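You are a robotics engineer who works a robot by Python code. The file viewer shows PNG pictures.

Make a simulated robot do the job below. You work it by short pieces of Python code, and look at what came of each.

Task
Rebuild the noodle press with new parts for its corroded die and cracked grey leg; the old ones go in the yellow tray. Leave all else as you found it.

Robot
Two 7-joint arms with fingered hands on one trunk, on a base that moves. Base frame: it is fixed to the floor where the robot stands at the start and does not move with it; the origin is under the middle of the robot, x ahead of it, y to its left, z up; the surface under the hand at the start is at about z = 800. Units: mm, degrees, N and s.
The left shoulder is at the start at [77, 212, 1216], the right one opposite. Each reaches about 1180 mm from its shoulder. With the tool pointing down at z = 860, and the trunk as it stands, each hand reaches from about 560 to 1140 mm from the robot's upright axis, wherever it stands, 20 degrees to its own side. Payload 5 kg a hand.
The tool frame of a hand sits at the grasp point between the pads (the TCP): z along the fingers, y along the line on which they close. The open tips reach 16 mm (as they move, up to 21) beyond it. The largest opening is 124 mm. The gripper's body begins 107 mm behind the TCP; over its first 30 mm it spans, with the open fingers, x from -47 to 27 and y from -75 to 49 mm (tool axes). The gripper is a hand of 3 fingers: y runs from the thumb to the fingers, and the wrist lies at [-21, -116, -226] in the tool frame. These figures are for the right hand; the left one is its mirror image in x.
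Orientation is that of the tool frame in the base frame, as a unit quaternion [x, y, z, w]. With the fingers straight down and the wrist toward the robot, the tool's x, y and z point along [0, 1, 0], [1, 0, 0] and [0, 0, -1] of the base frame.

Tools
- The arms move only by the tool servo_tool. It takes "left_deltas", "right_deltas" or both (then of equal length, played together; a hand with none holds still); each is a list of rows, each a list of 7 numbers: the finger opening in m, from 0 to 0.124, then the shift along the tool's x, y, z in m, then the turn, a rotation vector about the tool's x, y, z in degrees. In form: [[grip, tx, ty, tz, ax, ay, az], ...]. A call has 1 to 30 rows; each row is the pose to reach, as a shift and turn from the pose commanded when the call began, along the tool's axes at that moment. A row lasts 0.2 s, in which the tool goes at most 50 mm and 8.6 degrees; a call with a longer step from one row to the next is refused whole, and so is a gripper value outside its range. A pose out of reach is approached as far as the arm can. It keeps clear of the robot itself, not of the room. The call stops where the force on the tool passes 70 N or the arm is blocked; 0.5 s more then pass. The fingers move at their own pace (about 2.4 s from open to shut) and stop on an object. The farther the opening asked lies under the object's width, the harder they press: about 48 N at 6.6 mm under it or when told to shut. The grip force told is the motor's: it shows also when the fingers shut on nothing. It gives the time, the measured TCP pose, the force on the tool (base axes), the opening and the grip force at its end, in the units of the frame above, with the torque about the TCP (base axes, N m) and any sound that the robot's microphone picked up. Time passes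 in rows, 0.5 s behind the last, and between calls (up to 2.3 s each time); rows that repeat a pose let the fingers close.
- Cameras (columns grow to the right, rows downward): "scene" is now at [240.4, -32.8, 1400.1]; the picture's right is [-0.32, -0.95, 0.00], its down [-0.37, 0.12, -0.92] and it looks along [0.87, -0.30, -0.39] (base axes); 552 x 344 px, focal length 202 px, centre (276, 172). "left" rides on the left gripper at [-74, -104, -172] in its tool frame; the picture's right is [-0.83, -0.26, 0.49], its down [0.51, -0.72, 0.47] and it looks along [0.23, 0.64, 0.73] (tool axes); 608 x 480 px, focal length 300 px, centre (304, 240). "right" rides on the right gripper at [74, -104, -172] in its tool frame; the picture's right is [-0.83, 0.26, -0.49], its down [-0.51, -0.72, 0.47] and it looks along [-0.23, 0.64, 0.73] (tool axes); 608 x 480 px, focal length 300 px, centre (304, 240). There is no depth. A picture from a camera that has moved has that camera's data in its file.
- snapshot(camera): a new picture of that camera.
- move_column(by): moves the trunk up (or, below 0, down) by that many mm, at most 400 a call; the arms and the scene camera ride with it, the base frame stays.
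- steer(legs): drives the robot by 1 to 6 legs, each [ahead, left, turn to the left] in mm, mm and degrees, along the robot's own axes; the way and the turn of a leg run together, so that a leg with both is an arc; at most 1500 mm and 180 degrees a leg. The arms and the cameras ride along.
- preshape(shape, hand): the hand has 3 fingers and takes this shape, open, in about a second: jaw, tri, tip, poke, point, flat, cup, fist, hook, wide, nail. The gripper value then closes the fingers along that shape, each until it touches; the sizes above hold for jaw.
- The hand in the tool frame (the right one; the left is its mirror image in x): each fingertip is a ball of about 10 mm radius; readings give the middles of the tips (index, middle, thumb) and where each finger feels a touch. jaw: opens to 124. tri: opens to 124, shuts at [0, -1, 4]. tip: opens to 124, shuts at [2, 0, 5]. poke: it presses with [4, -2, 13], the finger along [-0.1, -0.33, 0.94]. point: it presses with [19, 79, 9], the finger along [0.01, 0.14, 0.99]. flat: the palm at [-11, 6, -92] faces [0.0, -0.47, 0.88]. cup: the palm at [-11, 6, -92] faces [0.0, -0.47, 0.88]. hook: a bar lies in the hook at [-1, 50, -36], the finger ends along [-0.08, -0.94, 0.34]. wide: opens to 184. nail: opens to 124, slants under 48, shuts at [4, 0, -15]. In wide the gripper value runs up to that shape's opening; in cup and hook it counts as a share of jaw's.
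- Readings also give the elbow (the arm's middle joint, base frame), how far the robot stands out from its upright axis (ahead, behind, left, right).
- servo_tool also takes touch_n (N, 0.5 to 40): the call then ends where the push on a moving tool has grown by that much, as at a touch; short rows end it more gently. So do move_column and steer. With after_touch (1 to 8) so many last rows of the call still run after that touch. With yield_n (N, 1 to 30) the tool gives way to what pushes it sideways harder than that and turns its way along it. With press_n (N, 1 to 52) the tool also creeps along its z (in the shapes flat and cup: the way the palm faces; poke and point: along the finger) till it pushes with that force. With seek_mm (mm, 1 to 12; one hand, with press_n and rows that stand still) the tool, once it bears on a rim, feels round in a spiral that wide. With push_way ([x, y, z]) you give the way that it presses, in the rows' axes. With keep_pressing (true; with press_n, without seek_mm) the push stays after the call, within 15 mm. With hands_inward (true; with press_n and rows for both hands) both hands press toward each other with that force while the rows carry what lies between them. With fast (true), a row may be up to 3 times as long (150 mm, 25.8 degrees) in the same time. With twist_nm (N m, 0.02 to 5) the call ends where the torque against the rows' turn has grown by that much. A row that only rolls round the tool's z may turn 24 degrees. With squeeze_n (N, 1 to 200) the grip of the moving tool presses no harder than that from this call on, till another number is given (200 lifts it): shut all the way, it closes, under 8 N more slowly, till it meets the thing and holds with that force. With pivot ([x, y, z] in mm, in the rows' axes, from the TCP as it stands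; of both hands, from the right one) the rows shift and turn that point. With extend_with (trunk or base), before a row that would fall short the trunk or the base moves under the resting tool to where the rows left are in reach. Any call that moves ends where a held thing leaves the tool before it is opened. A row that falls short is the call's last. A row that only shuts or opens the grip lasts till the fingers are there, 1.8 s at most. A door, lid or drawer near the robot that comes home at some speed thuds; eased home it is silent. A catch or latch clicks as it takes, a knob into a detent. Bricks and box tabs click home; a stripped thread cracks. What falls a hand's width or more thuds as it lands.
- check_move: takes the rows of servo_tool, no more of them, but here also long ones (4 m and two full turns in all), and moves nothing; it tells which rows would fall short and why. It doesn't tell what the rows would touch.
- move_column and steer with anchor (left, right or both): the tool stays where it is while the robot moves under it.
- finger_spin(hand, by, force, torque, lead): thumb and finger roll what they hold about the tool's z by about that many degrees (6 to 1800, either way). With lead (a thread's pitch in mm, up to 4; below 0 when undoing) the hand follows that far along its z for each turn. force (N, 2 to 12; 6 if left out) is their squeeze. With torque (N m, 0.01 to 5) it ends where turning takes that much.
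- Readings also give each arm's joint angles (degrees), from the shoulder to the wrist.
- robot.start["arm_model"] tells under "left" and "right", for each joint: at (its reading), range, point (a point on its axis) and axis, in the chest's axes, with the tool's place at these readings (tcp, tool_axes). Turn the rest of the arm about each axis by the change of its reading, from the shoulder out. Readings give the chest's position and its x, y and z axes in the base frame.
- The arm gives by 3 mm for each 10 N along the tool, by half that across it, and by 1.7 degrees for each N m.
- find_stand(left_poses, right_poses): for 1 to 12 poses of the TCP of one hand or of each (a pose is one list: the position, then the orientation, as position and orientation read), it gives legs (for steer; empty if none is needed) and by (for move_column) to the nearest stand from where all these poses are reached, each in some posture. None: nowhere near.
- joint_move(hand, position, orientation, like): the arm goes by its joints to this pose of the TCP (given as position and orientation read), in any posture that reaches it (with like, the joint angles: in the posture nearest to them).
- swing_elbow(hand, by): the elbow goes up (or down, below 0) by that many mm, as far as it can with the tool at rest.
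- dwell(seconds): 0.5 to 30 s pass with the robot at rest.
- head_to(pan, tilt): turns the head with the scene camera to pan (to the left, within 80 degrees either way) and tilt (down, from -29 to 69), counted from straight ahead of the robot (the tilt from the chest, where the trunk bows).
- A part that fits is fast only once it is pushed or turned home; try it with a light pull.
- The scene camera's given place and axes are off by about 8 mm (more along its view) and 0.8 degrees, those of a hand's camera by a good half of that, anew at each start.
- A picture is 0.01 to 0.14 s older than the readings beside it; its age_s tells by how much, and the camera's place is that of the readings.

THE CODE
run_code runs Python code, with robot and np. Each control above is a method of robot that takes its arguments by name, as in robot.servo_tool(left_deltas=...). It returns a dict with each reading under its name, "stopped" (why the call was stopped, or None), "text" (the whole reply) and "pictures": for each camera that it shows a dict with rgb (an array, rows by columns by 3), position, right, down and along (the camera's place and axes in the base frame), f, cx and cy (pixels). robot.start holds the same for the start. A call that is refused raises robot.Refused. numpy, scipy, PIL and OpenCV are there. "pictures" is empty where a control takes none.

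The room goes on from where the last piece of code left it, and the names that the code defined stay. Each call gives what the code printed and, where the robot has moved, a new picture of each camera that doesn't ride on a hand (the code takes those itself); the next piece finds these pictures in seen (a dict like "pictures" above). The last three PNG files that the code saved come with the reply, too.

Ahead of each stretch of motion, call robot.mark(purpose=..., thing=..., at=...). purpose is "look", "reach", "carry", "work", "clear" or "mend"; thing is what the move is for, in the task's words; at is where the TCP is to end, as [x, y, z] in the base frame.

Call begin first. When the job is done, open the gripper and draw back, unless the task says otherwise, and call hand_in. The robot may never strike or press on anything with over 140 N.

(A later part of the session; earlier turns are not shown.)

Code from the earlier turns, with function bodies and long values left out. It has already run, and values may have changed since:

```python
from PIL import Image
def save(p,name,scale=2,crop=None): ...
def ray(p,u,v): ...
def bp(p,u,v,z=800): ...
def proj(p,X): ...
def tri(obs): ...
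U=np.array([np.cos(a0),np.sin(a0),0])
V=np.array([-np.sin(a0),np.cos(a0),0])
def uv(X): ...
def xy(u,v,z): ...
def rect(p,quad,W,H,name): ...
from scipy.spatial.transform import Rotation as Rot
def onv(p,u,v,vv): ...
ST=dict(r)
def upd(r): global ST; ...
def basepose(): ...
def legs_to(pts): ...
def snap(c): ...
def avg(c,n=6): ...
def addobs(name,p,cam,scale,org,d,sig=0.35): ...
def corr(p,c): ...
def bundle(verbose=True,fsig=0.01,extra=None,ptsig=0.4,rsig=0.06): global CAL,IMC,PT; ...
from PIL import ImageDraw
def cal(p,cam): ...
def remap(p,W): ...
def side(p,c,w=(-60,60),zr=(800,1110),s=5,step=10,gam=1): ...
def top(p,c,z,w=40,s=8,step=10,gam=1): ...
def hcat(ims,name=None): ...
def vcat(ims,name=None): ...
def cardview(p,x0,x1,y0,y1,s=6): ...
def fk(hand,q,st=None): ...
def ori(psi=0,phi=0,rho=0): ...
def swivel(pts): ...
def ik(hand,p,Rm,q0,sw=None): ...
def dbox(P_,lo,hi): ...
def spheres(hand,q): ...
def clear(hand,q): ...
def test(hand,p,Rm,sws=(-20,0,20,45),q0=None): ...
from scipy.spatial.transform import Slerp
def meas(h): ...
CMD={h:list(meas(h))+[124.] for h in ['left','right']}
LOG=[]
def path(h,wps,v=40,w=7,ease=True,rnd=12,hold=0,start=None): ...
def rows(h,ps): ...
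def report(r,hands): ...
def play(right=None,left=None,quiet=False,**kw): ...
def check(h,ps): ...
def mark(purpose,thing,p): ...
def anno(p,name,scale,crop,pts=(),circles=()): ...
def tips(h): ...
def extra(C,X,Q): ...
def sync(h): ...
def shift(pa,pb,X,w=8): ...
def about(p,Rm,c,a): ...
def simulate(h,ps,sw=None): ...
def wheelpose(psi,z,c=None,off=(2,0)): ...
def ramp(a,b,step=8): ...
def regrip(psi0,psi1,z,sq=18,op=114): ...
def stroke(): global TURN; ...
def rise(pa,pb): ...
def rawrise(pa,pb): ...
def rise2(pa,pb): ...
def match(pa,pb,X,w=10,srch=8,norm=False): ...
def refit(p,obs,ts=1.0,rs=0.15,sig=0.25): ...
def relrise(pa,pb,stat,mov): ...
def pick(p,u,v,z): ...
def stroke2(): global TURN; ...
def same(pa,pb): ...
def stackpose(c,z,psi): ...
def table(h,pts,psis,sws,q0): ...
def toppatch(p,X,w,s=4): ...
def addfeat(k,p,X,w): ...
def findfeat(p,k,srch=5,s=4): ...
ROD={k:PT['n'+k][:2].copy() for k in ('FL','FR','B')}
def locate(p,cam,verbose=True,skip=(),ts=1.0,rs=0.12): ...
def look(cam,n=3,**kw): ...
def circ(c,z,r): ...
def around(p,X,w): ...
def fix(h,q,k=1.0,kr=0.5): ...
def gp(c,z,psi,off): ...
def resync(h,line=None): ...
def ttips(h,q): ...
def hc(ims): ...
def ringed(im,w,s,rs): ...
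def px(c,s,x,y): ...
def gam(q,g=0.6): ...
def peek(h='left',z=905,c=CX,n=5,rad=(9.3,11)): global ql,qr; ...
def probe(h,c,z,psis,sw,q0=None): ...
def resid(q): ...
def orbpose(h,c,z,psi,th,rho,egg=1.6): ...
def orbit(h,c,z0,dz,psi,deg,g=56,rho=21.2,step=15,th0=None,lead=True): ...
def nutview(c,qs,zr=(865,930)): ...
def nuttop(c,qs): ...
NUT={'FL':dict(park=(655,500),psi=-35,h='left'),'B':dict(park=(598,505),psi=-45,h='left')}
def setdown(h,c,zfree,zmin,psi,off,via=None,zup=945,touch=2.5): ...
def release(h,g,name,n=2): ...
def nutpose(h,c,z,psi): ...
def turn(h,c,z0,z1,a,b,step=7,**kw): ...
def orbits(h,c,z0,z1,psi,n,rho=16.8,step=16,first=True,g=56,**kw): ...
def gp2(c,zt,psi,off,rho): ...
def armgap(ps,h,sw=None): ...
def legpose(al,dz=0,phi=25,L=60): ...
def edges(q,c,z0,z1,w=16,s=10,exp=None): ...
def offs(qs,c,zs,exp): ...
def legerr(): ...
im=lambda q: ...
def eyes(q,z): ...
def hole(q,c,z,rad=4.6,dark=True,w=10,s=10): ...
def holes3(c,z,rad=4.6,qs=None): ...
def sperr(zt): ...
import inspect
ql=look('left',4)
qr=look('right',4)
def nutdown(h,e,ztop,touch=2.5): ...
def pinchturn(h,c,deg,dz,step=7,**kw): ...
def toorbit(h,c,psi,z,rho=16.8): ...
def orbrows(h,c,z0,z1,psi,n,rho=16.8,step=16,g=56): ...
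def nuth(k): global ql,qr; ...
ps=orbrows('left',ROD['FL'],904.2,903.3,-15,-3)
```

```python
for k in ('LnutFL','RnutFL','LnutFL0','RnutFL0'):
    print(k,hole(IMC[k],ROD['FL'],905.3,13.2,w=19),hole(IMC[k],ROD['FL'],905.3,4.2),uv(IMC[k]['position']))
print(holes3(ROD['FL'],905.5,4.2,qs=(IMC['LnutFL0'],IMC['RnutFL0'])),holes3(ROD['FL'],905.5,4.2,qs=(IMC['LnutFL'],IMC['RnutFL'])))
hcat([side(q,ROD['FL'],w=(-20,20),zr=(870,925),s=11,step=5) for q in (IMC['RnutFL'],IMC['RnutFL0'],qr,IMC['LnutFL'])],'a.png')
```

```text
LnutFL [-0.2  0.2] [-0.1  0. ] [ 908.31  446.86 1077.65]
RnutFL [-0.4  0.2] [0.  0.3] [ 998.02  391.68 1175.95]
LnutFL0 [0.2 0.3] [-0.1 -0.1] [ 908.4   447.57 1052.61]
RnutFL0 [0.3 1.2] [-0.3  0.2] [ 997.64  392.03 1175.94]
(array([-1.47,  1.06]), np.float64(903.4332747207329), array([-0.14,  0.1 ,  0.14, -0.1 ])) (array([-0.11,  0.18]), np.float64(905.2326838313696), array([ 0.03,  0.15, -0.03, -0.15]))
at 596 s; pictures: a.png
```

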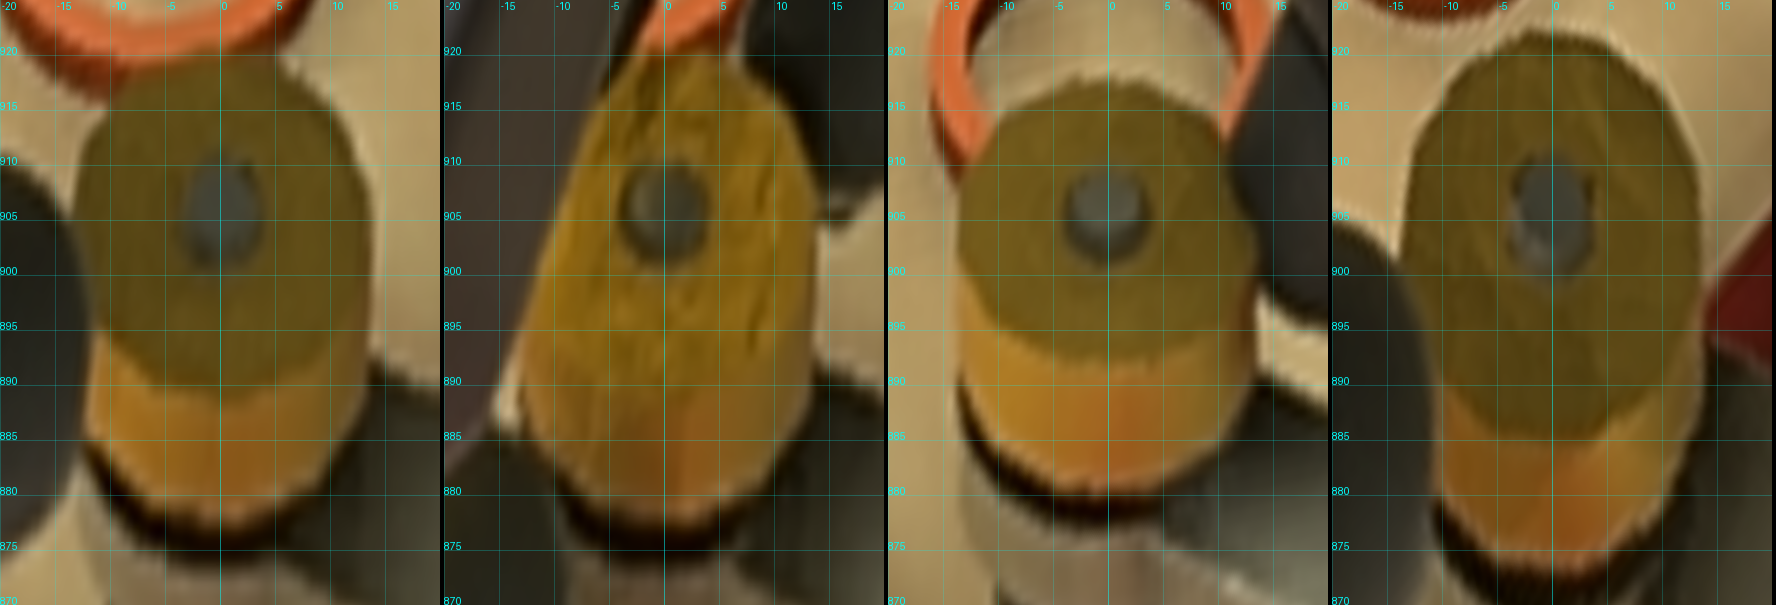

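```python
def topinch(h,c,z,psi,g=42):
    p0,R0,g0=CMD[h];p1,R1=nutpose(h,c,z,psi)
    pa=p0+R0@np.array([0,7,0])
    return path(h,[(pa,R0,g0,7),(p1,R1,g,7)],w=8.4,rnd=4)+[(p1,R1,0),(p1,R1,0)]
ps=topinch('left',ROD['FL'],906.3,15);simulate('left',ps)
ps2=[nutpose('left',ROD['FL'],906.3,a)+(0,) for a in ramp(15,-25,6)];simulate('left',ps+ps2)
print(robot.check_move(left_deltas=rows('left',ps+ps2))['text'])
```

```text
left n 9 worst {'card': 46, 'shelf': 194, 'brk': 243, 'wall': 145, 'low': 970} ikerr 0.0 qend [  95.   23. -118.   83.   49.  -58.   97.]
left n 17 worst {'card': 46, 'shelf': 193, 'brk': 234, 'wall': 142, 'low': 970} ikerr 0.0 qend [  94.   29. -118.   81.   61.  -31.   49.]
every row is in reach
left fingertips at the last pose, as now bent (base frame): [[1005.0, -26.0, 902.0], [961.0, -37.0, 964.0], [937.0, -64.0, 903.0]]
at 596 s; pictures: scene
```

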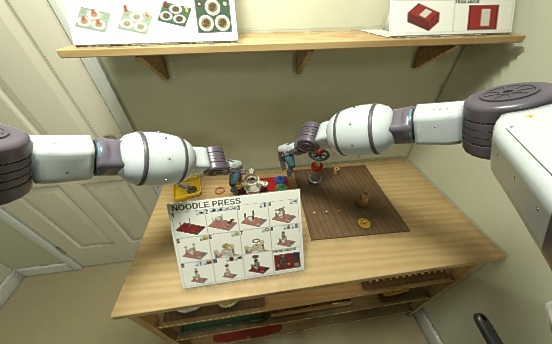

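```python
ps=topinch('left',ROD['FL'],906.3,10)
mark('work','nut of the noodle press',ps[-1][0])
r=play(left=ps,squeeze_n=11)
q0=look('right',4)
ps2=[nutpose('left',ROD['FL'],906.3,a)+(0,) for a in ramp(10,-25,4)]
r=play(left=ps2,twist_nm=0.17)
print('psi',np.degrees(np.arctan2(-meas('left')[1][0,1],meas('left')[1][1,1])))
peek('left',905,ROD['FL'])
hcat([top(q,ROD['FL'],905.3,w=20,s=16,step=5,gam=.7) for q in (q0,qr)],'b.png')
```

```text
t 598.7 stopped None
  > left_mean force: [0.49, 1.03, 0.31]
  > left_touch: [[-2.9, 12.7, 4.8], -, [0.8, -12.5, 3.1]]
  > right_mean force: [-0.04, -0.09, -0.57]
  > right_touch: [[2.0, 10.6, 6.3], -, [1.0, -14.9, 4.2]]
  > left joints allow a turn about the tool's z of: [40.0, -120.0]
left pos [812.87 531.51 906.2 ] -cmd [ 0.28  1.06 -0.1 ] rot [0.11, 0.04, 0.15] F [ 0.03  1.5  -0.3 ] T [0.05, -0.01, 0.05] gap 22.8 grip 11.0
   tips [[-1.5, 19.8, 5.7], [13.1, -4.0, -61.9], [0.8, -22.1, 3.5]] q [93, 25, -115, 83, 47, -56, 91] sw 19 {'card': 50, 'shelf': 203, 'brk': 250, 'wall': 144, 'low': 969} chest [ 881.46 -285.53 1379.6 ]
locate right 10 res 0.08 tcp corr [-0.14 -0.45 -0.28] rot [-0.0, -0.06, -0.05]
t 601.1 stopped None
  > left_touch: [[-2.0, 12.3, 4.7], -, [-2.6, -14.0, 2.7]]
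  > right_touch: [[2.6, 11.1, 3.6], -, [-0.1, -14.1, 2.6]]
  > left joints allow a turn about the tool's z of: [10.0, -150.0]
left pos [816.05 530.86 907.9 ] -cmd [ 3.21 -0.17  1.6 ] rot [0.22, 0.14, 0.03] F [ 1.6  -1.19  0.1 ] T [-0.03, -0.04, 0.07] gap 21.1 grip 11.0
   tips [[-1.8, 16.2, 3.6], [12.6, -3.0, -70.3], [-2.1, -17.6, 3.3]] q [96, 28, -121, 81, 61, -30, 52] sw 25 {'card': 69, 'shelf': 189, 'brk': 230, 'wall': 143, 'low': 969} chest [ 881.87 -285.24 1379.3 ]
psi -24.96873629500442
locate left 8 res 0.19 tcp corr [ 0.3  -0.61 -0.46] rot [-0.0, 0.01, 0.02]
locate right 10 res 0.11 tcp corr [-0.09 -0.45 -0.31] rot [-0.01, -0.05, -0.05]
true [816.36 530.25 907.44] cmd [812.84 531.03 906.3 ] tips [824.82 544.19 903.87] [810.82 513.42 904.09] mid [817.82 528.81 903.98]
touch [[-2.0, 12.3, 4.7], None, [-2.6, -14.0, 2.7]] [array([823.4, 540.6, 902.8]), None, array([812.8, 516.5, 904.7])]
at 601 s; pictures: scene, a.png, b.png
```

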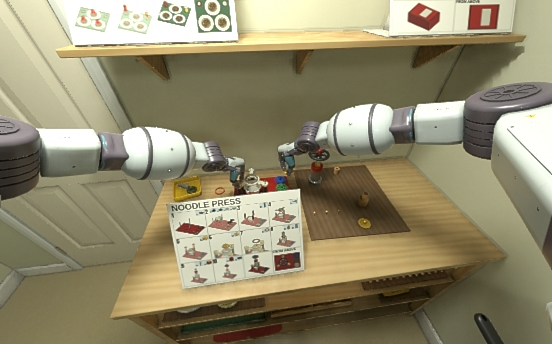

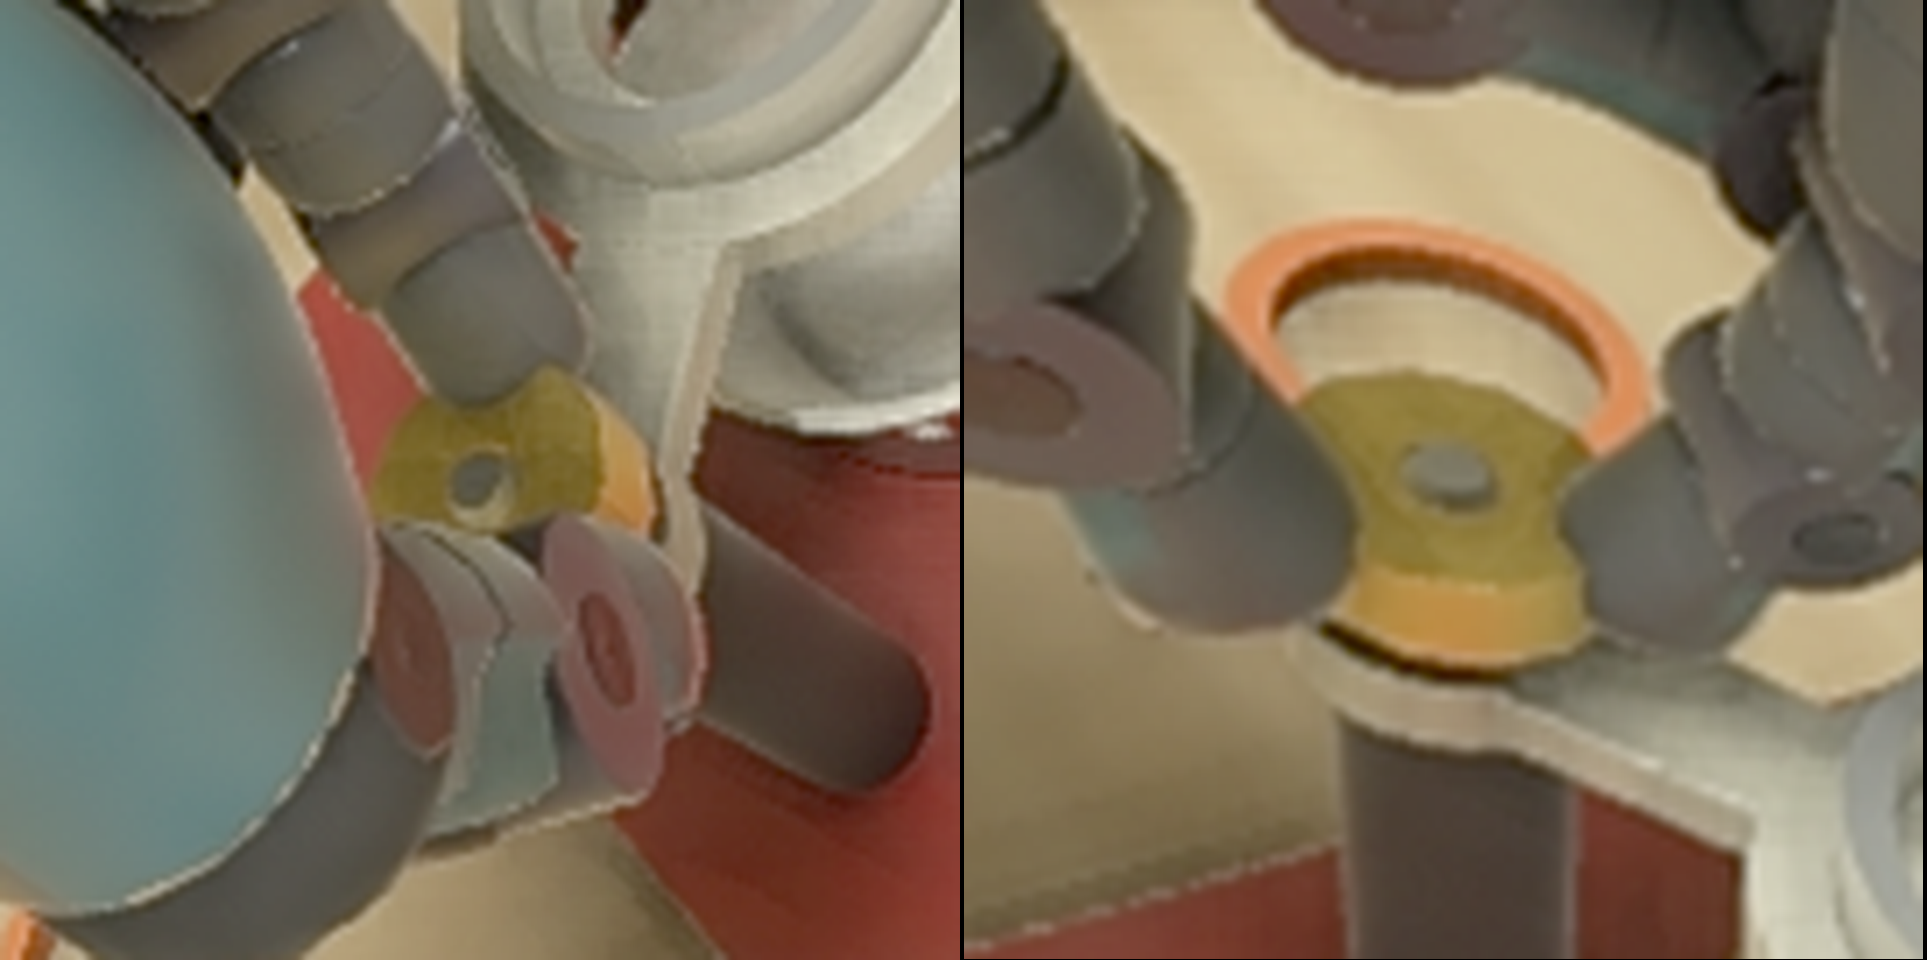

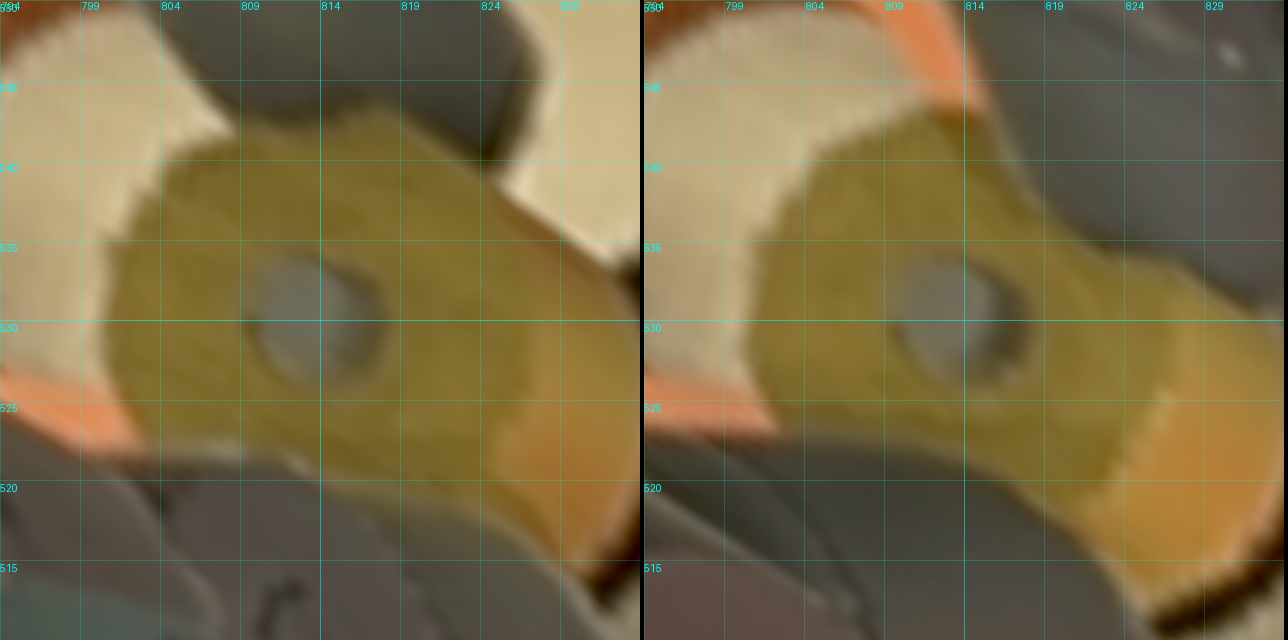

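```python
def polar(q,c,z,r=(9,19),s=16):
    t=np.radians(np.arange(0,360,.25));rr=np.arange(r[1],r[0],-1/s)
    W=xy(c[0],c[1],z)+rr[:,None,None]*(np.cos(t)[None,:,None]*U+np.sin(t)[None,:,None]*V)
    im=Image.fromarray((255*(remap(q,W)/255.)**.7).astype(np.uint8));D=ImageDraw.Draw(im,'RGBA')
    for a in range(0,360,30): D.line([(a*4,0),(a*4,im.height)],fill=(0,255,255,90));D.text((a*4+2,0),str(a),fill=(0,255,255,255))
    return im
qa=look('right',10)
vcat([polar(q,ROD['FL']+np.array([-.3,-.1]),905.3,(10.5,16),48) for q in (q0,qa)],'a.png')
print([ (round(l[1],1),l[5]['left_wrist_torque'],l[5]['left_fingertips']) for l in LOG[-4:]])
print(r['text'])
```

```text
locate right 10 res 0.11 tcp corr [-0.09 -0.45 -0.3 ] rot [-0.01, -0.05, -0.05]
[(593.2, [-0.02, -0.08, -0.03], [[0.1, 32.8, 5.0], [11.5, -4.5, -56.8], [-0.2, -38.9, 3.7]]), (595.6, [0.0, 0.0, 0.0], [[-0.2, 39.3, 5.4], [11.5, -4.5, -56.8], [-0.2, -38.9, 3.7]]), (598.7, [0.03, -0.04, 0.05], [[-1.5, 19.8, 5.7], [13.1, -4.0, -61.9], [0.8, -22.1, 3.5]]), (601.1, [-0.05, -0.01, 0.07], [[-1.8, 16.2, 3.6], [12.6, -3.0, -70.3], [-2.1, -17.6, 3.3]])]
time_s: 601.1
left_position: [972.4, -46.8, 907.9]
left_orientation: [0.506, 0.863, 0.002, -0.001]
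left_wrist_force: [0.6, -1.9, 0.1]
left_wrist_torque: [-0.05, -0.01, 0.07]
left_finger_gap: 21.1
left_grasp_force: 11.0
left_shape: tip
left_fingertips: [[-1.8, 16.2, 3.6], [12.6, -3.0, -70.3], [-2.1, -17.6, 3.3]]
left_touch: [[-2.0, 12.3, 4.7], -, [-2.6, -14.0, 2.7]]
left_joint angles: [96.4, 28.1, -120.8, 81.2, 60.8, -29.6, 52.2]
left_elbow: [480.9, -139.9, 1354.0]
right_position: [1149.7, -174.5, 953.8]
right_orientation: [0.136, 0.991, 0.0, 0.0]
right_wrist_force: [0.4, 0.3, 0.0]
right_wrist_torque: [0.01, 0.02, 0.0]
right_finger_gap: 17.6
right_grasp_force: 7.1
right_shape: tip
right_fingertips: [[2.6, 15.9, 4.8], [-12.8, -2.9, -71.4], [0.0, -20.0, 3.0]]
right_touch: [[2.6, 11.1, 3.6], -, [-0.1, -14.1, 2.6]]
right_joint angles: [97.3, 38.4, -115.2, 85.9, -116.4, 34.5, -133.9]
right_elbow: [1181.4, -691.8, 1365.7]
left joints allow a turn about the tool's z of: [10.0, -150.0]
trunk travel left (down, up): [-563.0, 1.0]
robot x, y, heading: [556.8, -730.4, 54.3]
stands out: [860.0, 260.0, 506.0, 578.0]
chest position: [548.4, -747.2, 1379.3]
chest axes: [[0.579, 0.8061, -0.122], [-0.8122, 0.5834, 0.0002], [0.0714, 0.099, 0.9925]]
head pan, tilt: [-8.1, 40.0]
at 601 s; pictures: a.png
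```

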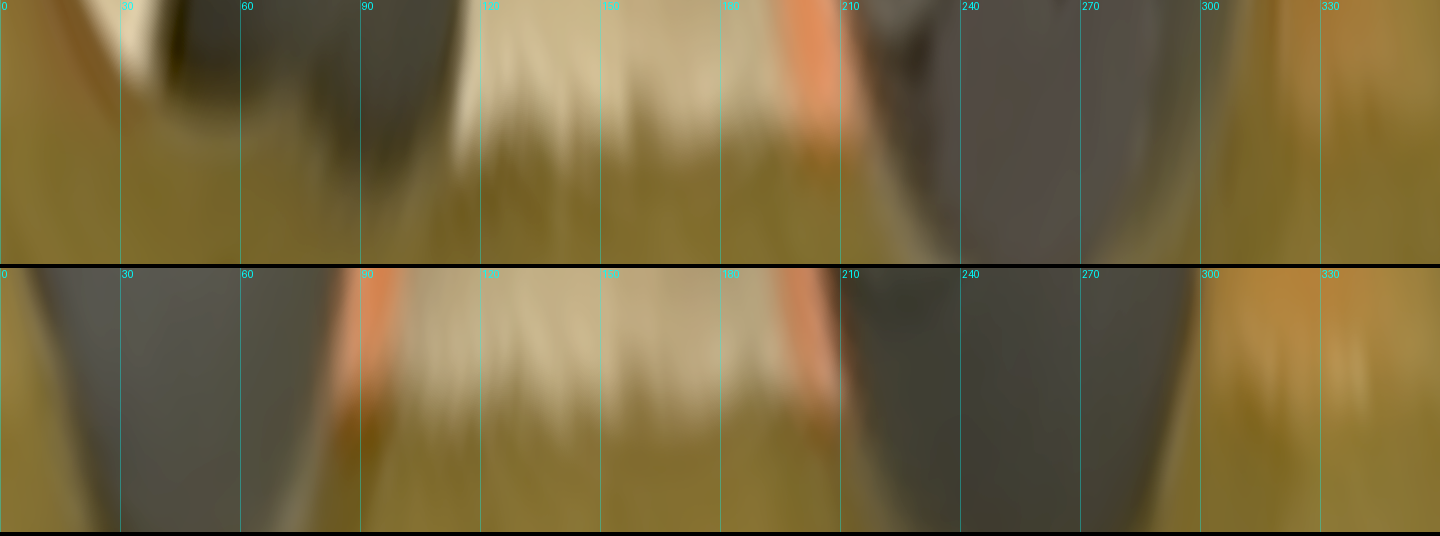

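```python
pr=qr['true']
g0=NUT['FR']['grip']
def tcpcrop(q,w=50,s=8): return anno(gam(q),None,s,around(q,tuple(q['true']),w))
hcat([tcpcrop(g0,45,7),tcpcrop(q0,45,7),tcpcrop(qr,45,7)],'a.png')
print([ (round(l[1],1),l[5]['right_fingertips'],l[5]['right_finger_gap']) for l in LOG[-12:]])
```

```text
[(560.0, [[2.7, 18.3, 6.8], [-12.9, -4.5, -68.2], [-0.3, -22.1, 3.3]], 17.8), (563.1, [[1.6, 18.5, 6.2], [-12.5, -4.4, -71.5], [-0.3, -22.1, 3.3]], 17.7), (563.1, [[1.6, 18.5, 6.2], [-12.5, -4.4, -71.5], [-0.3, -22.1, 3.3]], 17.7), (566.1, [[1.6, 18.5, 6.2], [-12.5, -4.4, -71.5], [-0.3, -22.1, 3.3]], 17.7), (567.9, [[1.6, 18.5, 6.2], [-12.5, -4.4, -71.5], [-0.3, -22.1, 3.3]], 17.7), (575.2, [[2.0, 18.0, 5.5], [-12.8, -2.9, -71.4], [-0.3, -22.1, 3.3]], 18.0), (580.2, [[2.0, 18.0, 5.5], [-12.8, -2.9, -71.4], [-0.3, -22.1, 3.3]], 18.0), (586.7, [[2.0, 18.0, 5.5], [-12.8, -2.9, -71.4], [-0.3, -22.1, 3.3]], 18.0), (593.2, [[2.0, 18.0, 5.5], [-12.8, -2.9, -71.4], [-0.3, -22.1, 3.3]], 18.0), (595.6, [[2.0, 18.0, 5.5], [-12.8, -2.9, -71.4], [-0.3, -22.1, 3.3]], 18.0), (598.7, [[2.0, 18.0, 5.5], [-12.8, -2.9, -71.4], [-0.3, -22.1, 3.3]], 18.0), (601.1, [[2.6, 15.9, 4.8], [-12.8, -2.9, -71.4], [0.0, -20.0, 3.0]], 17.6)]
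at 601 s; pictures: a.png
```

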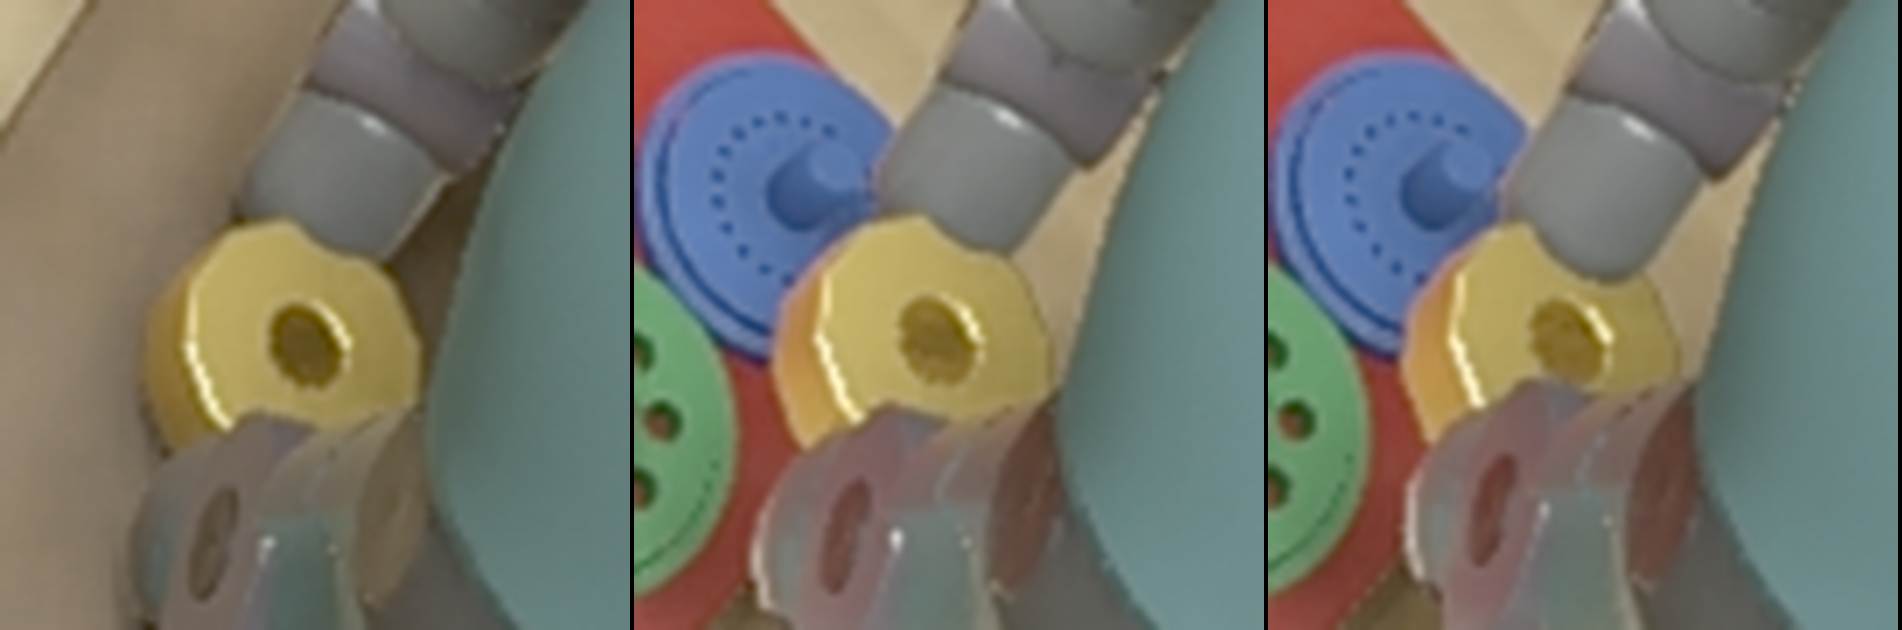

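```python
from scipy.ndimage import gaussian_filter
def facet(q,c,z,R=13.25):
    """phase of the 12 corners from the outline of the top face"""
    e=hole(q,c,z,R,w=19);c=np.array(c)+e
    t=np.radians(np.arange(0,360,1.));rr=np.arange(R-1.6,R+1.6,.02)
    W=xy(c[0],c[1],z)+rr[:,None,None]*(np.cos(t)[None,:,None]*U+np.sin(t)[None,:,None]*V)
    im=remap(q,W).astype(float);g=np.sqrt(sum(gaussian_filter(im[...,k],(15,1.0),order=(1,0),mode=('nearest','wrap'))**2 for k in range(3)))
    re=rr[g.argmax(0)];w=np.minimum(g.max(0),np.percentile(g.max(0),60));ok=np.abs(re-R)<.8
    A=np.array([np.ones_like(t)]+[f(k*t) for k in (1,2,12) for f in (np.cos,np.sin)]).T
    for it in range(3):
        x=np.linalg.lstsq((A*w[:,None])[ok],(re*w)[ok],rcond=None)[0];ok=np.abs(re-A@x)<.35
    return round(np.degrees(np.arctan2(x[-1],x[-2]))/12%30,1),round(np.hypot(x[-1],x[-2]),2),int(ok.sum())
qA=look('left',8);print('after stroke 1',facet(qA,ROD['FL'],905.3),'right cam',facet(q0,ROD['FL'],905.3),facet(qa,ROD['FL'],905.3))
fix('left',qA,0.8);p0,R0,_=CMD['left'];p1,R1=nutpose('left',ROD['FL'],906.0,-2)
mark('work','nut of the noodle press',p1)
r=play(left=[(p0,R0,42)]+path('left',[(p1,R1,42)],start=(p0,R0,42),w=8.4))
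qB=look('left',8);print('open',facet(qB,ROD['FL'],905.3),qB['true'],p1)
hcat([top(q,ROD['FL'],905.3,w=20,s=16,step=5,gam=.7) for q in (qA,qB)],'b.png')
```

```text
locate left 8 res 0.19 tcp corr [ 0.3  -0.61 -0.46] rot [-0.0, 0.01, 0.02]
after stroke 1 (np.float64(6.3), np.float64(0.15), 173) right cam (np.float64(10.2), np.float64(0.21), 209) (np.float64(8.5), np.float64(0.21), 202)
t 603.8 stopped None
  > right_touch: [[3.0, 12.2, 4.6], -, [2.6, -14.1, 2.9]]
  > left joints allow a turn about the tool's z of: [30.0, -130.0]
left pos [810.83 530.41 904.8 ] -cmd [-1.81 -0.25 -1.2 ] rot [-0.04, -0.25, 0.1] F [-0.13  0.52  0.2 ] T [-0.02, -0.0, -0.02] gap 42.1 grip 0.1
   tips [[-1.1, 31.2, 5.1], [11.9, -3.7, -56.4], [-0.2, -31.6, 3.7]] q [94, 27, -116, 83, 48, -47, 80] sw 20 {'card': 54, 'shelf': 201, 'brk': 244, 'wall': 142, 'low': 969} chest [ 880.94 -285.66 1380.5 ]
locate left 6 res 0.22 tcp corr [-0.54 -0.16  0.36] rot [-0.03, -0.05, -0.05]
open (np.float64(9.5), np.float64(0.18), 348) [810.29 530.26 905.16] [812.63 530.67 906.  ]
at 604 s; pictures: scene, b.png
```

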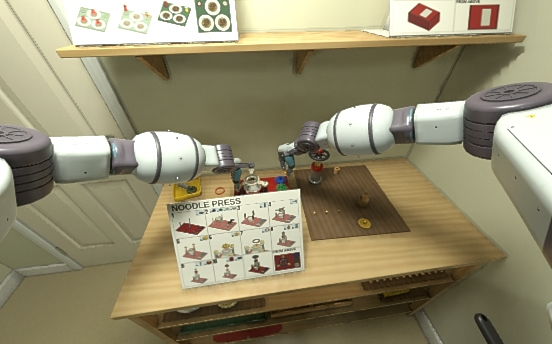

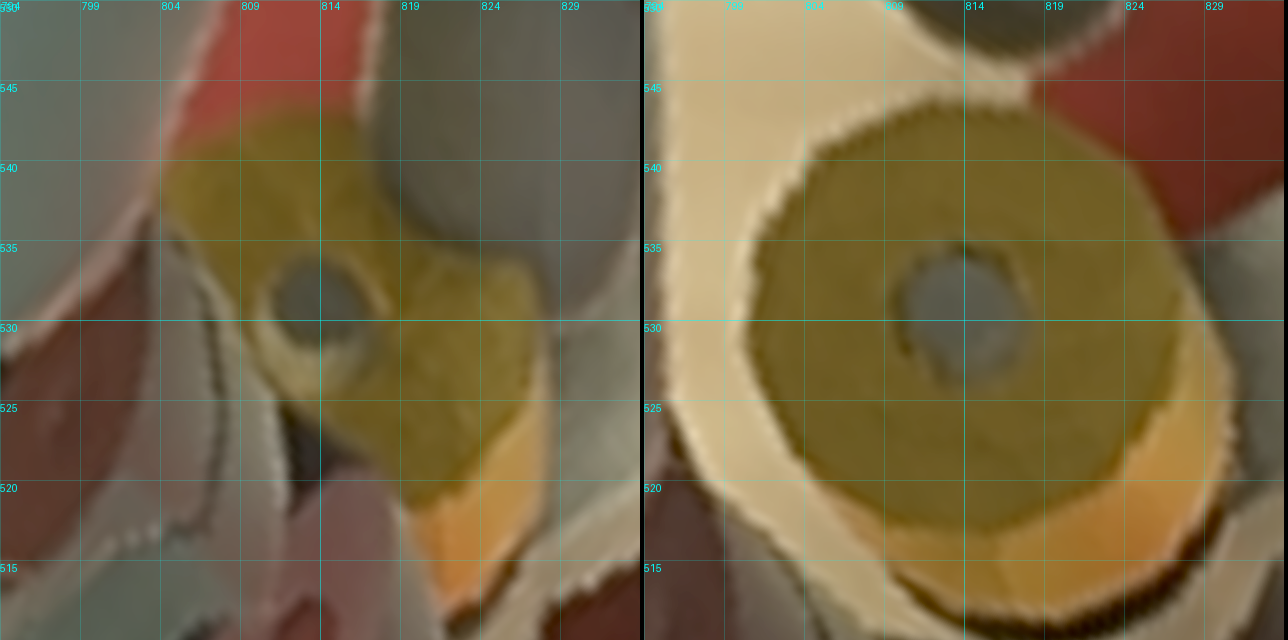

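```python
fix('left',qB,0.6);p1,R1=nutpose('left',ROD['FL'],906.0,-2)
r=play(left=[(p1,R1,40),(p1,R1,0),(p1,R1,0)],squeeze_n=11)
qC=look('left',6);print(facet(qC,ROD['FL'],905.3),qC['true'])
r=play(left=[nutpose('left',ROD['FL'],906.0,a)+(0,) for a in ramp(-2,-22,4)],twist_nm=0.17)
qD=look('left',6);qr=look('right',6);print(facet(qD,ROD['FL'],905.3),facet(qr,ROD['FL'],905.3),qD['true'])
hcat([top(q,ROD['FL'],905.3,w=20,s=16,step=5,gam=.7) for q in (qC,qD,qr)],'b.png')
```

```text
t 605.9 stopped None
  > left_mean force: [-0.17, 0.37, 0.1]
  > left_touch: [[-2.2, 13.5, 5.2], -, [-0.1, -15.1, 3.0]]
  > right_mean force: [0.27, 0.13, -0.74]
  > right_touch: [[1.3, 10.9, 5.2], -, [1.7, -14.3, 4.9]]
  > left joints allow a turn about the tool's z of: [30.0, -130.0]
left pos [811.48 532.24 904.8 ] -cmd [-1.15  1.58 -1.2 ] rot [-0.11, -0.03, 0.1] F [-0.43  0.43  0.3 ] T [0.04, -0.02, 0.0] gap 21.8 grip 11.0
   tips [[-2.1, 19.5, 4.3], [12.7, -5.5, -66.4], [0.6, -24.7, 4.2]] q [94, 27, -116, 83, 48, -47, 80] sw 20 {'card': 55, 'shelf': 200, 'brk': 243, 'wall': 141, 'low': 970} chest [ 881.1  -285.54 1380.5 ]
locate left 7 res 0.23 tcp corr [-0.11 -1.02  0.07] rot [-0.04, 0.02, 0.03]
(np.float64(9.0), np.float64(0.12), 254) [811.37 531.22 904.87]
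t 607.6 stopped None
  > left_touch: [[-0.9, 12.4, 5.2], -, [-3.6, -14.4, 3.3]]
  > right_touch: [[2.4, 11.5, 4.4], -, [0.0, -13.9, 3.1]]
  > left joints allow a turn about the tool's z of: [10.0, -150.0]
left pos [812.36 532.38 906.7 ] -cmd [-0.44  1.4   0.7 ] rot [0.31, 0.27, 0.06] F [ 0.49  0.35 -0.8 ] T [0.04, 0.0, 0.07] gap 21.0 grip 10.9
   tips [[-2.1, 19.5, 4.3], [11.4, -4.0, -71.5], [-2.5, -22.7, 2.4]] q [96, 28, -120, 81, 58, -32, 56] sw 24 {'card': 69, 'shelf': 190, 'brk': 232, 'wall': 141, 'low': 971} chest [ 881.24 -285.56 1380.6 ]
locate left 9 res 0.21 tcp corr [0.72 0.04 0.67] rot [0.05, -0.03, -0.05]
locate right 10 res 0.08 tcp corr [ 0.02 -1.32 -0.05] rot [-0.04, -0.06, -0.0]
(np.float64(9.4), np.float64(0.21), 182) (np.float64(9.5), np.float64(0.17), 222) [813.08 532.42 907.37]
at 608 s; pictures: scene, b.png
```

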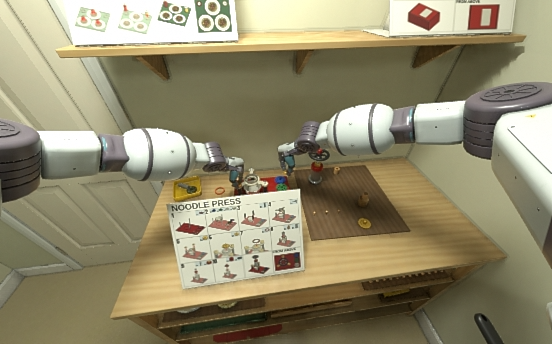

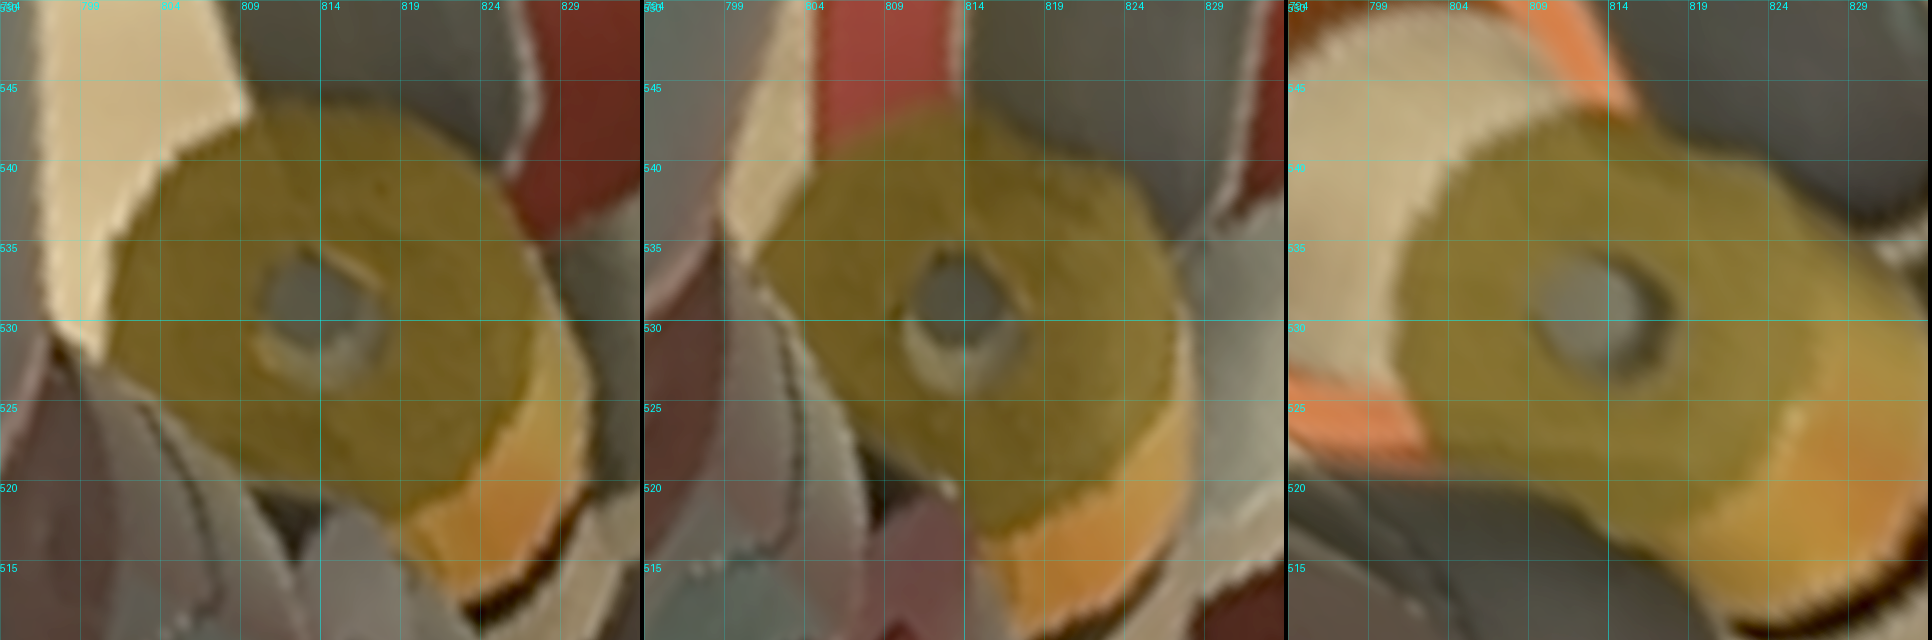

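```python
for k in ('LnutFL','RnutFL','LnutFL0','RnutFL0'): print(k,facet(IMC[k],ROD['FL'],905.3))
for k in ('RnutB','LnutB'): print(k,facet(IMC[k],ROD['B'],905.3))
for k in ('RnutFR','RnutFRh','LnutFR0','RnutFR0'): print(k,facet(IMC[k],ROD['FR'],905.3))
print([k for k in IMC])
hcat([side(q,ROD['FL'],w=(-20,20),zr=(870,925),s=12,step=5,gam=.7) for q in (IMC['LnutFL'],qB,IMC['RnutFL'],qr)],'a.png')
```

```text
LnutFL (np.float64(28.6), np.float64(0.15), 334)
RnutFL (np.float64(27.4), np.float64(0.15), 279)
LnutFL0 (np.float64(29.2), np.float64(0.17), 273)
RnutFL0 (np.float64(0.4), np.float64(0.14), 139)
RnutB (np.float64(28.9), np.float64(0.2), 317)
LnutB (np.float64(27.1), np.float64(0.16), 255)
RnutFR (np.float64(28.0), np.float64(0.18), 304)
RnutFRh (np.float64(28.5), np.float64(0.16), 285)
LnutFR0 (np.float64(3.7), np.float64(0.06), 191)
RnutFR0 (np.float64(0.8), np.float64(0.18), 187)
['R5', 'L5', 'L4', 'R4', 'L3', 'R3', 'L', 'R', 'S5', 'S3', 'S', 'R6', 'L6', 'R38', 'L36', 'L23', 'L11', 'R36', 'R35', 'R27', 'L13', 'Lseal', 'Lsealpark', 'Rsealpark', 'Lsealfree', 'Ldie', 'Rdie', 'S7', 'Ltray', 'LnutFL', 'RnutFL', 'LnutFL0', 'RnutFL0', 'RnutFLup', 'LnutFLheld', 'LnutFLlift', 'RnutB', 'LnutB', 'LnutBheld', 'LnutBlift', 'RnutFR', 'RnutFRh', 'LnutFR0', 'RnutFR0', 'RnutFRheld', 'RnutFRlift', 'Lbare', 'Rnutpark', 'Rspheld', 'Lspheld', 'Rsplift', 'Lsplift', 'LrodFL', 'RrodFL', 'Loldheld', 'Loldlift', 'Roldlift', 'Lnewheld']
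at 608 s; pictures: a.png
```

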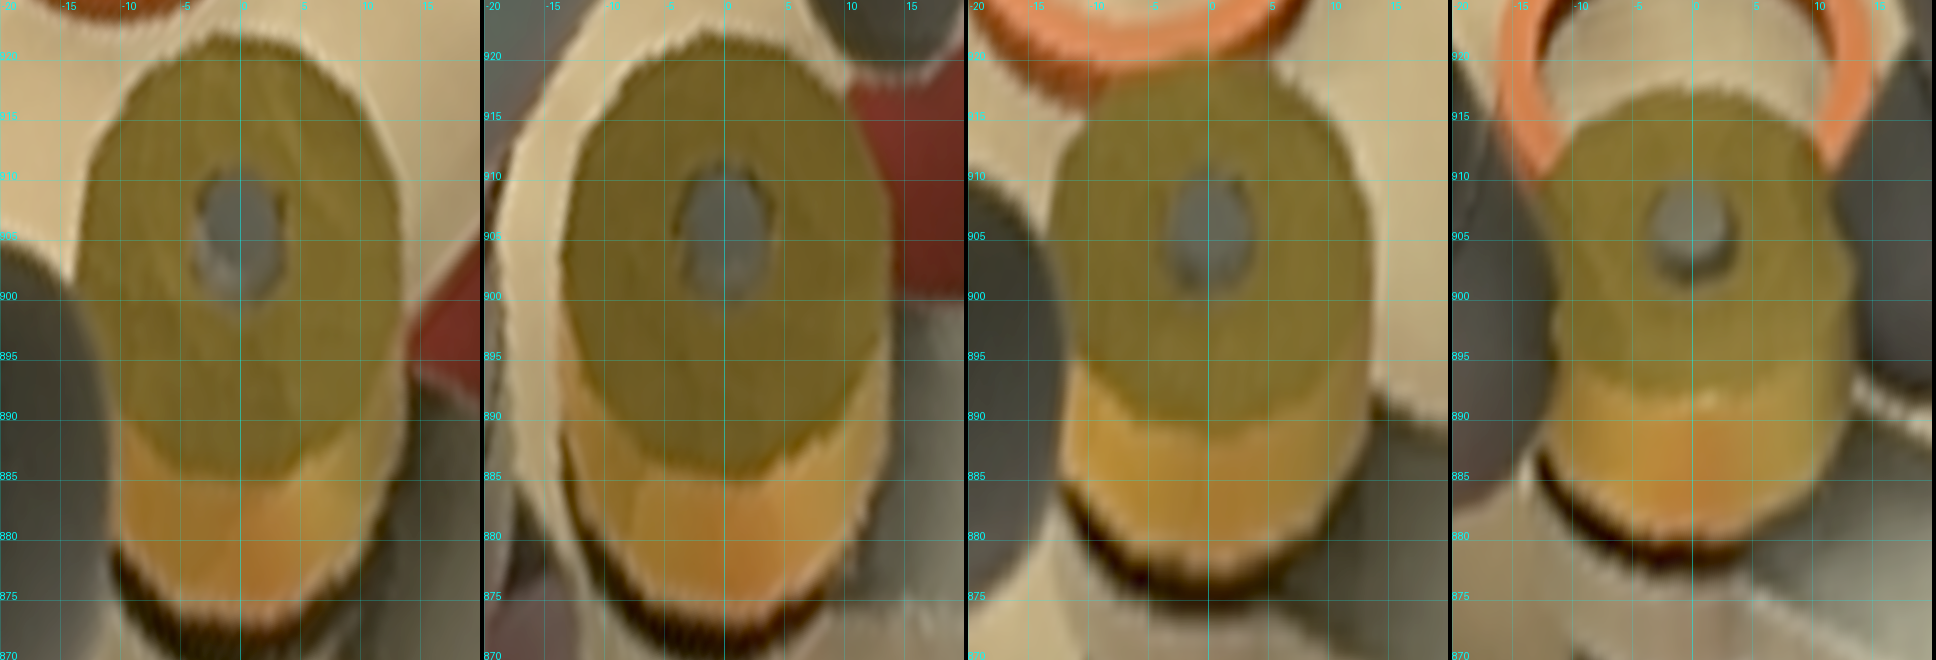

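```python
p1,R1=nutpose('left',ROD['FL'],906.0,-22)
r=play(left=[(p1,R1,0)]*2+[nutpose('left',ROD['FL'],906.2,a)+(0,) for a in ramp(-22,-34,3)],squeeze_n=22,twist_nm=0.2)
print('psi',np.degrees(np.arctan2(-meas('left')[1][0,1],meas('left')[1][1,1])),ST['right_fingertips'])
qD=look('left',6);qr=look('right',6);print(facet(qD,ROD['FL'],905.3),facet(qr,ROD['FL'],905.3),qD['true'])
hcat([top(q,ROD['FL'],905.3,w=20,s=16,step=5,gam=.7) for q in (qD,qr)],'b.png')
```

```text
t 609.3 stopped stopped in row 7 (right hand): the held thing left the tool; the commanded pose is now the measured one
  > left_touch: [[-2.9, 13.3, 6.4], -, [-1.4, -13.6, 2.8]]
  > left joints allow a turn about the tool's z of: [0.0, -150.0]
  > heard: thud
  > stopped in row 7 (right hand): the held thing left the tool; the commanded pose is now the measured one
left pos [812.94 532.43 906.9 ] -cmd [-0.02  1.29  0.7 ] rot [0.34, 0.35, 5.38] F [ 0.53 -1.59  0.8 ] T [0.02, -0.07, 0.1] gap 17.5 grip 21.8
   tips [[-2.7, 16.4, 5.1], [11.8, -3.0, -70.6], [-0.4, -19.0, 2.0]] q [97, 28, -121, 80, 65, -27, 45] sw 25 {'card': 76, 'shelf': 185, 'brk': 226, 'wall': 141, 'low': 972} chest [ 881.25 -285.92 1380.6 ]
psi -28.62424004908425 [[2.7, 12.5, 5.4], [-12.3, -4.4, -56.8], [0.1, -13.9, 3.9]]
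locate left 9 res 0.72 tcp corr [0.23 0.29 0.87] rot [0.07, -0.11, -0.04]
locate right 10 res 0.47 tcp corr [-0.25 -1.5  -0.35] rot [-0.07, 0.03, 0.02]
(np.float64(3.1), np.float64(0.27), 131) (np.float64(9.6), np.float64(0.15), 221) [813.17 532.72 907.77]
at 610 s; pictures: scene, b.png
```

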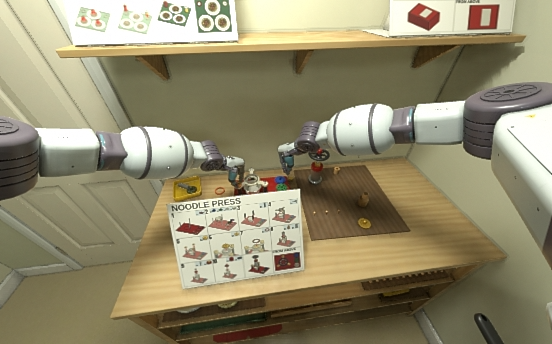

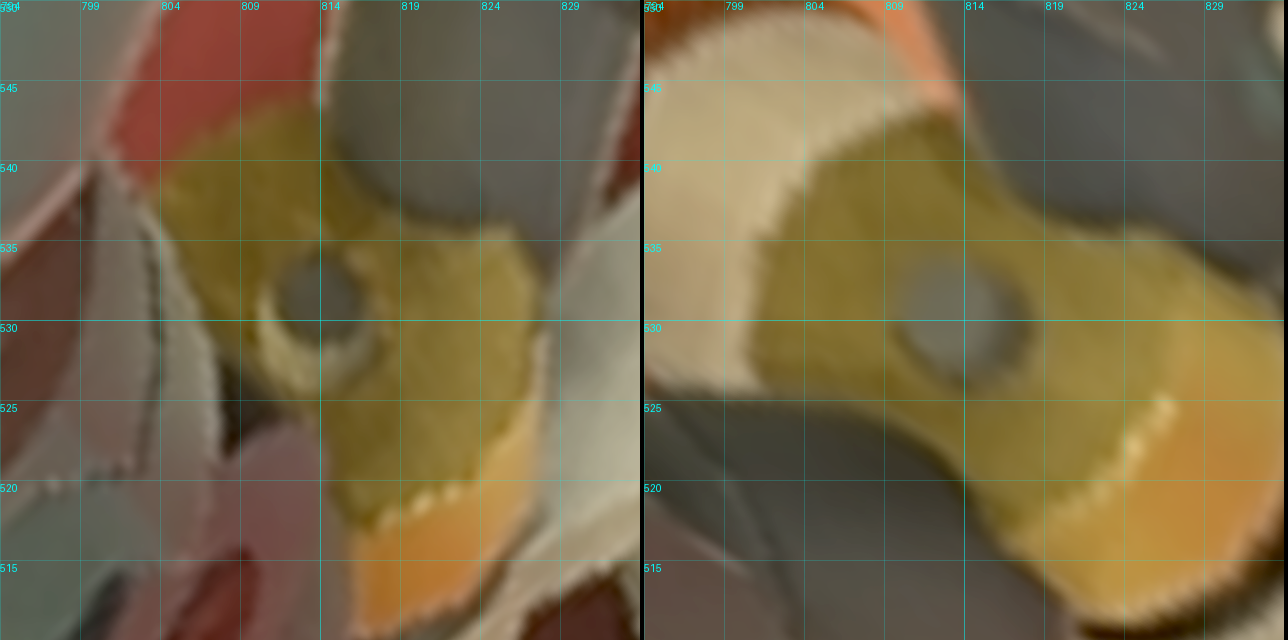

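```python
sync('left')
qs=look('scene',6)
hcat([anno(gam(qr),None,1.6,(0,0,608,480)) if False else Image.fromarray(qr['rgb']).resize((973,768),Image.LANCZOS),Image.fromarray(qD['rgb']).resize((973,768),Image.LANCZOS)],'a.png')
top(qr,(980,540),812.4,w=160,s=4,step=20,gam=.8).save('b.png')
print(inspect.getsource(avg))
```

```text
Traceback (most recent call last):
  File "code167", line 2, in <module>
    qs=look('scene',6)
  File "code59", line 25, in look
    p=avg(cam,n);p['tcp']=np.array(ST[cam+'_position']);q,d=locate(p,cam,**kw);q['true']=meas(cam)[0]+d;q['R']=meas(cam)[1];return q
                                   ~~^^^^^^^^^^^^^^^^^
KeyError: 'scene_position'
at 610 s; pictures: none, as the robot has not moved
```

```python
qr=look('right',6);ql=look('left',6)
hcat([Image.fromarray(qr['rgb']).resize((973,768),Image.LANCZOS),Image.fromarray(ql['rgb']).resize((973,768),Image.LANCZOS)],'a.png')
top(qr,(980,540),812.4,w=160,s=4,step=20,gam=.8).save('b.png')
s=avg('scene',6);Image.fromarray(s['rgb']).crop((140,130,440,290)).resize((1800,960),Image.LANCZOS).save('c.png')
```

```text
locate right 10 res 0.46 tcp corr [-0.25 -1.5  -0.35] rot [-0.07, 0.03, 0.02]
locate left 9 res 0.72 tcp corr [0.27 0.35 0.85] rot [0.07, -0.11, -0.04]
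at 610 s; pictures: a.png, b.png, c.png
```

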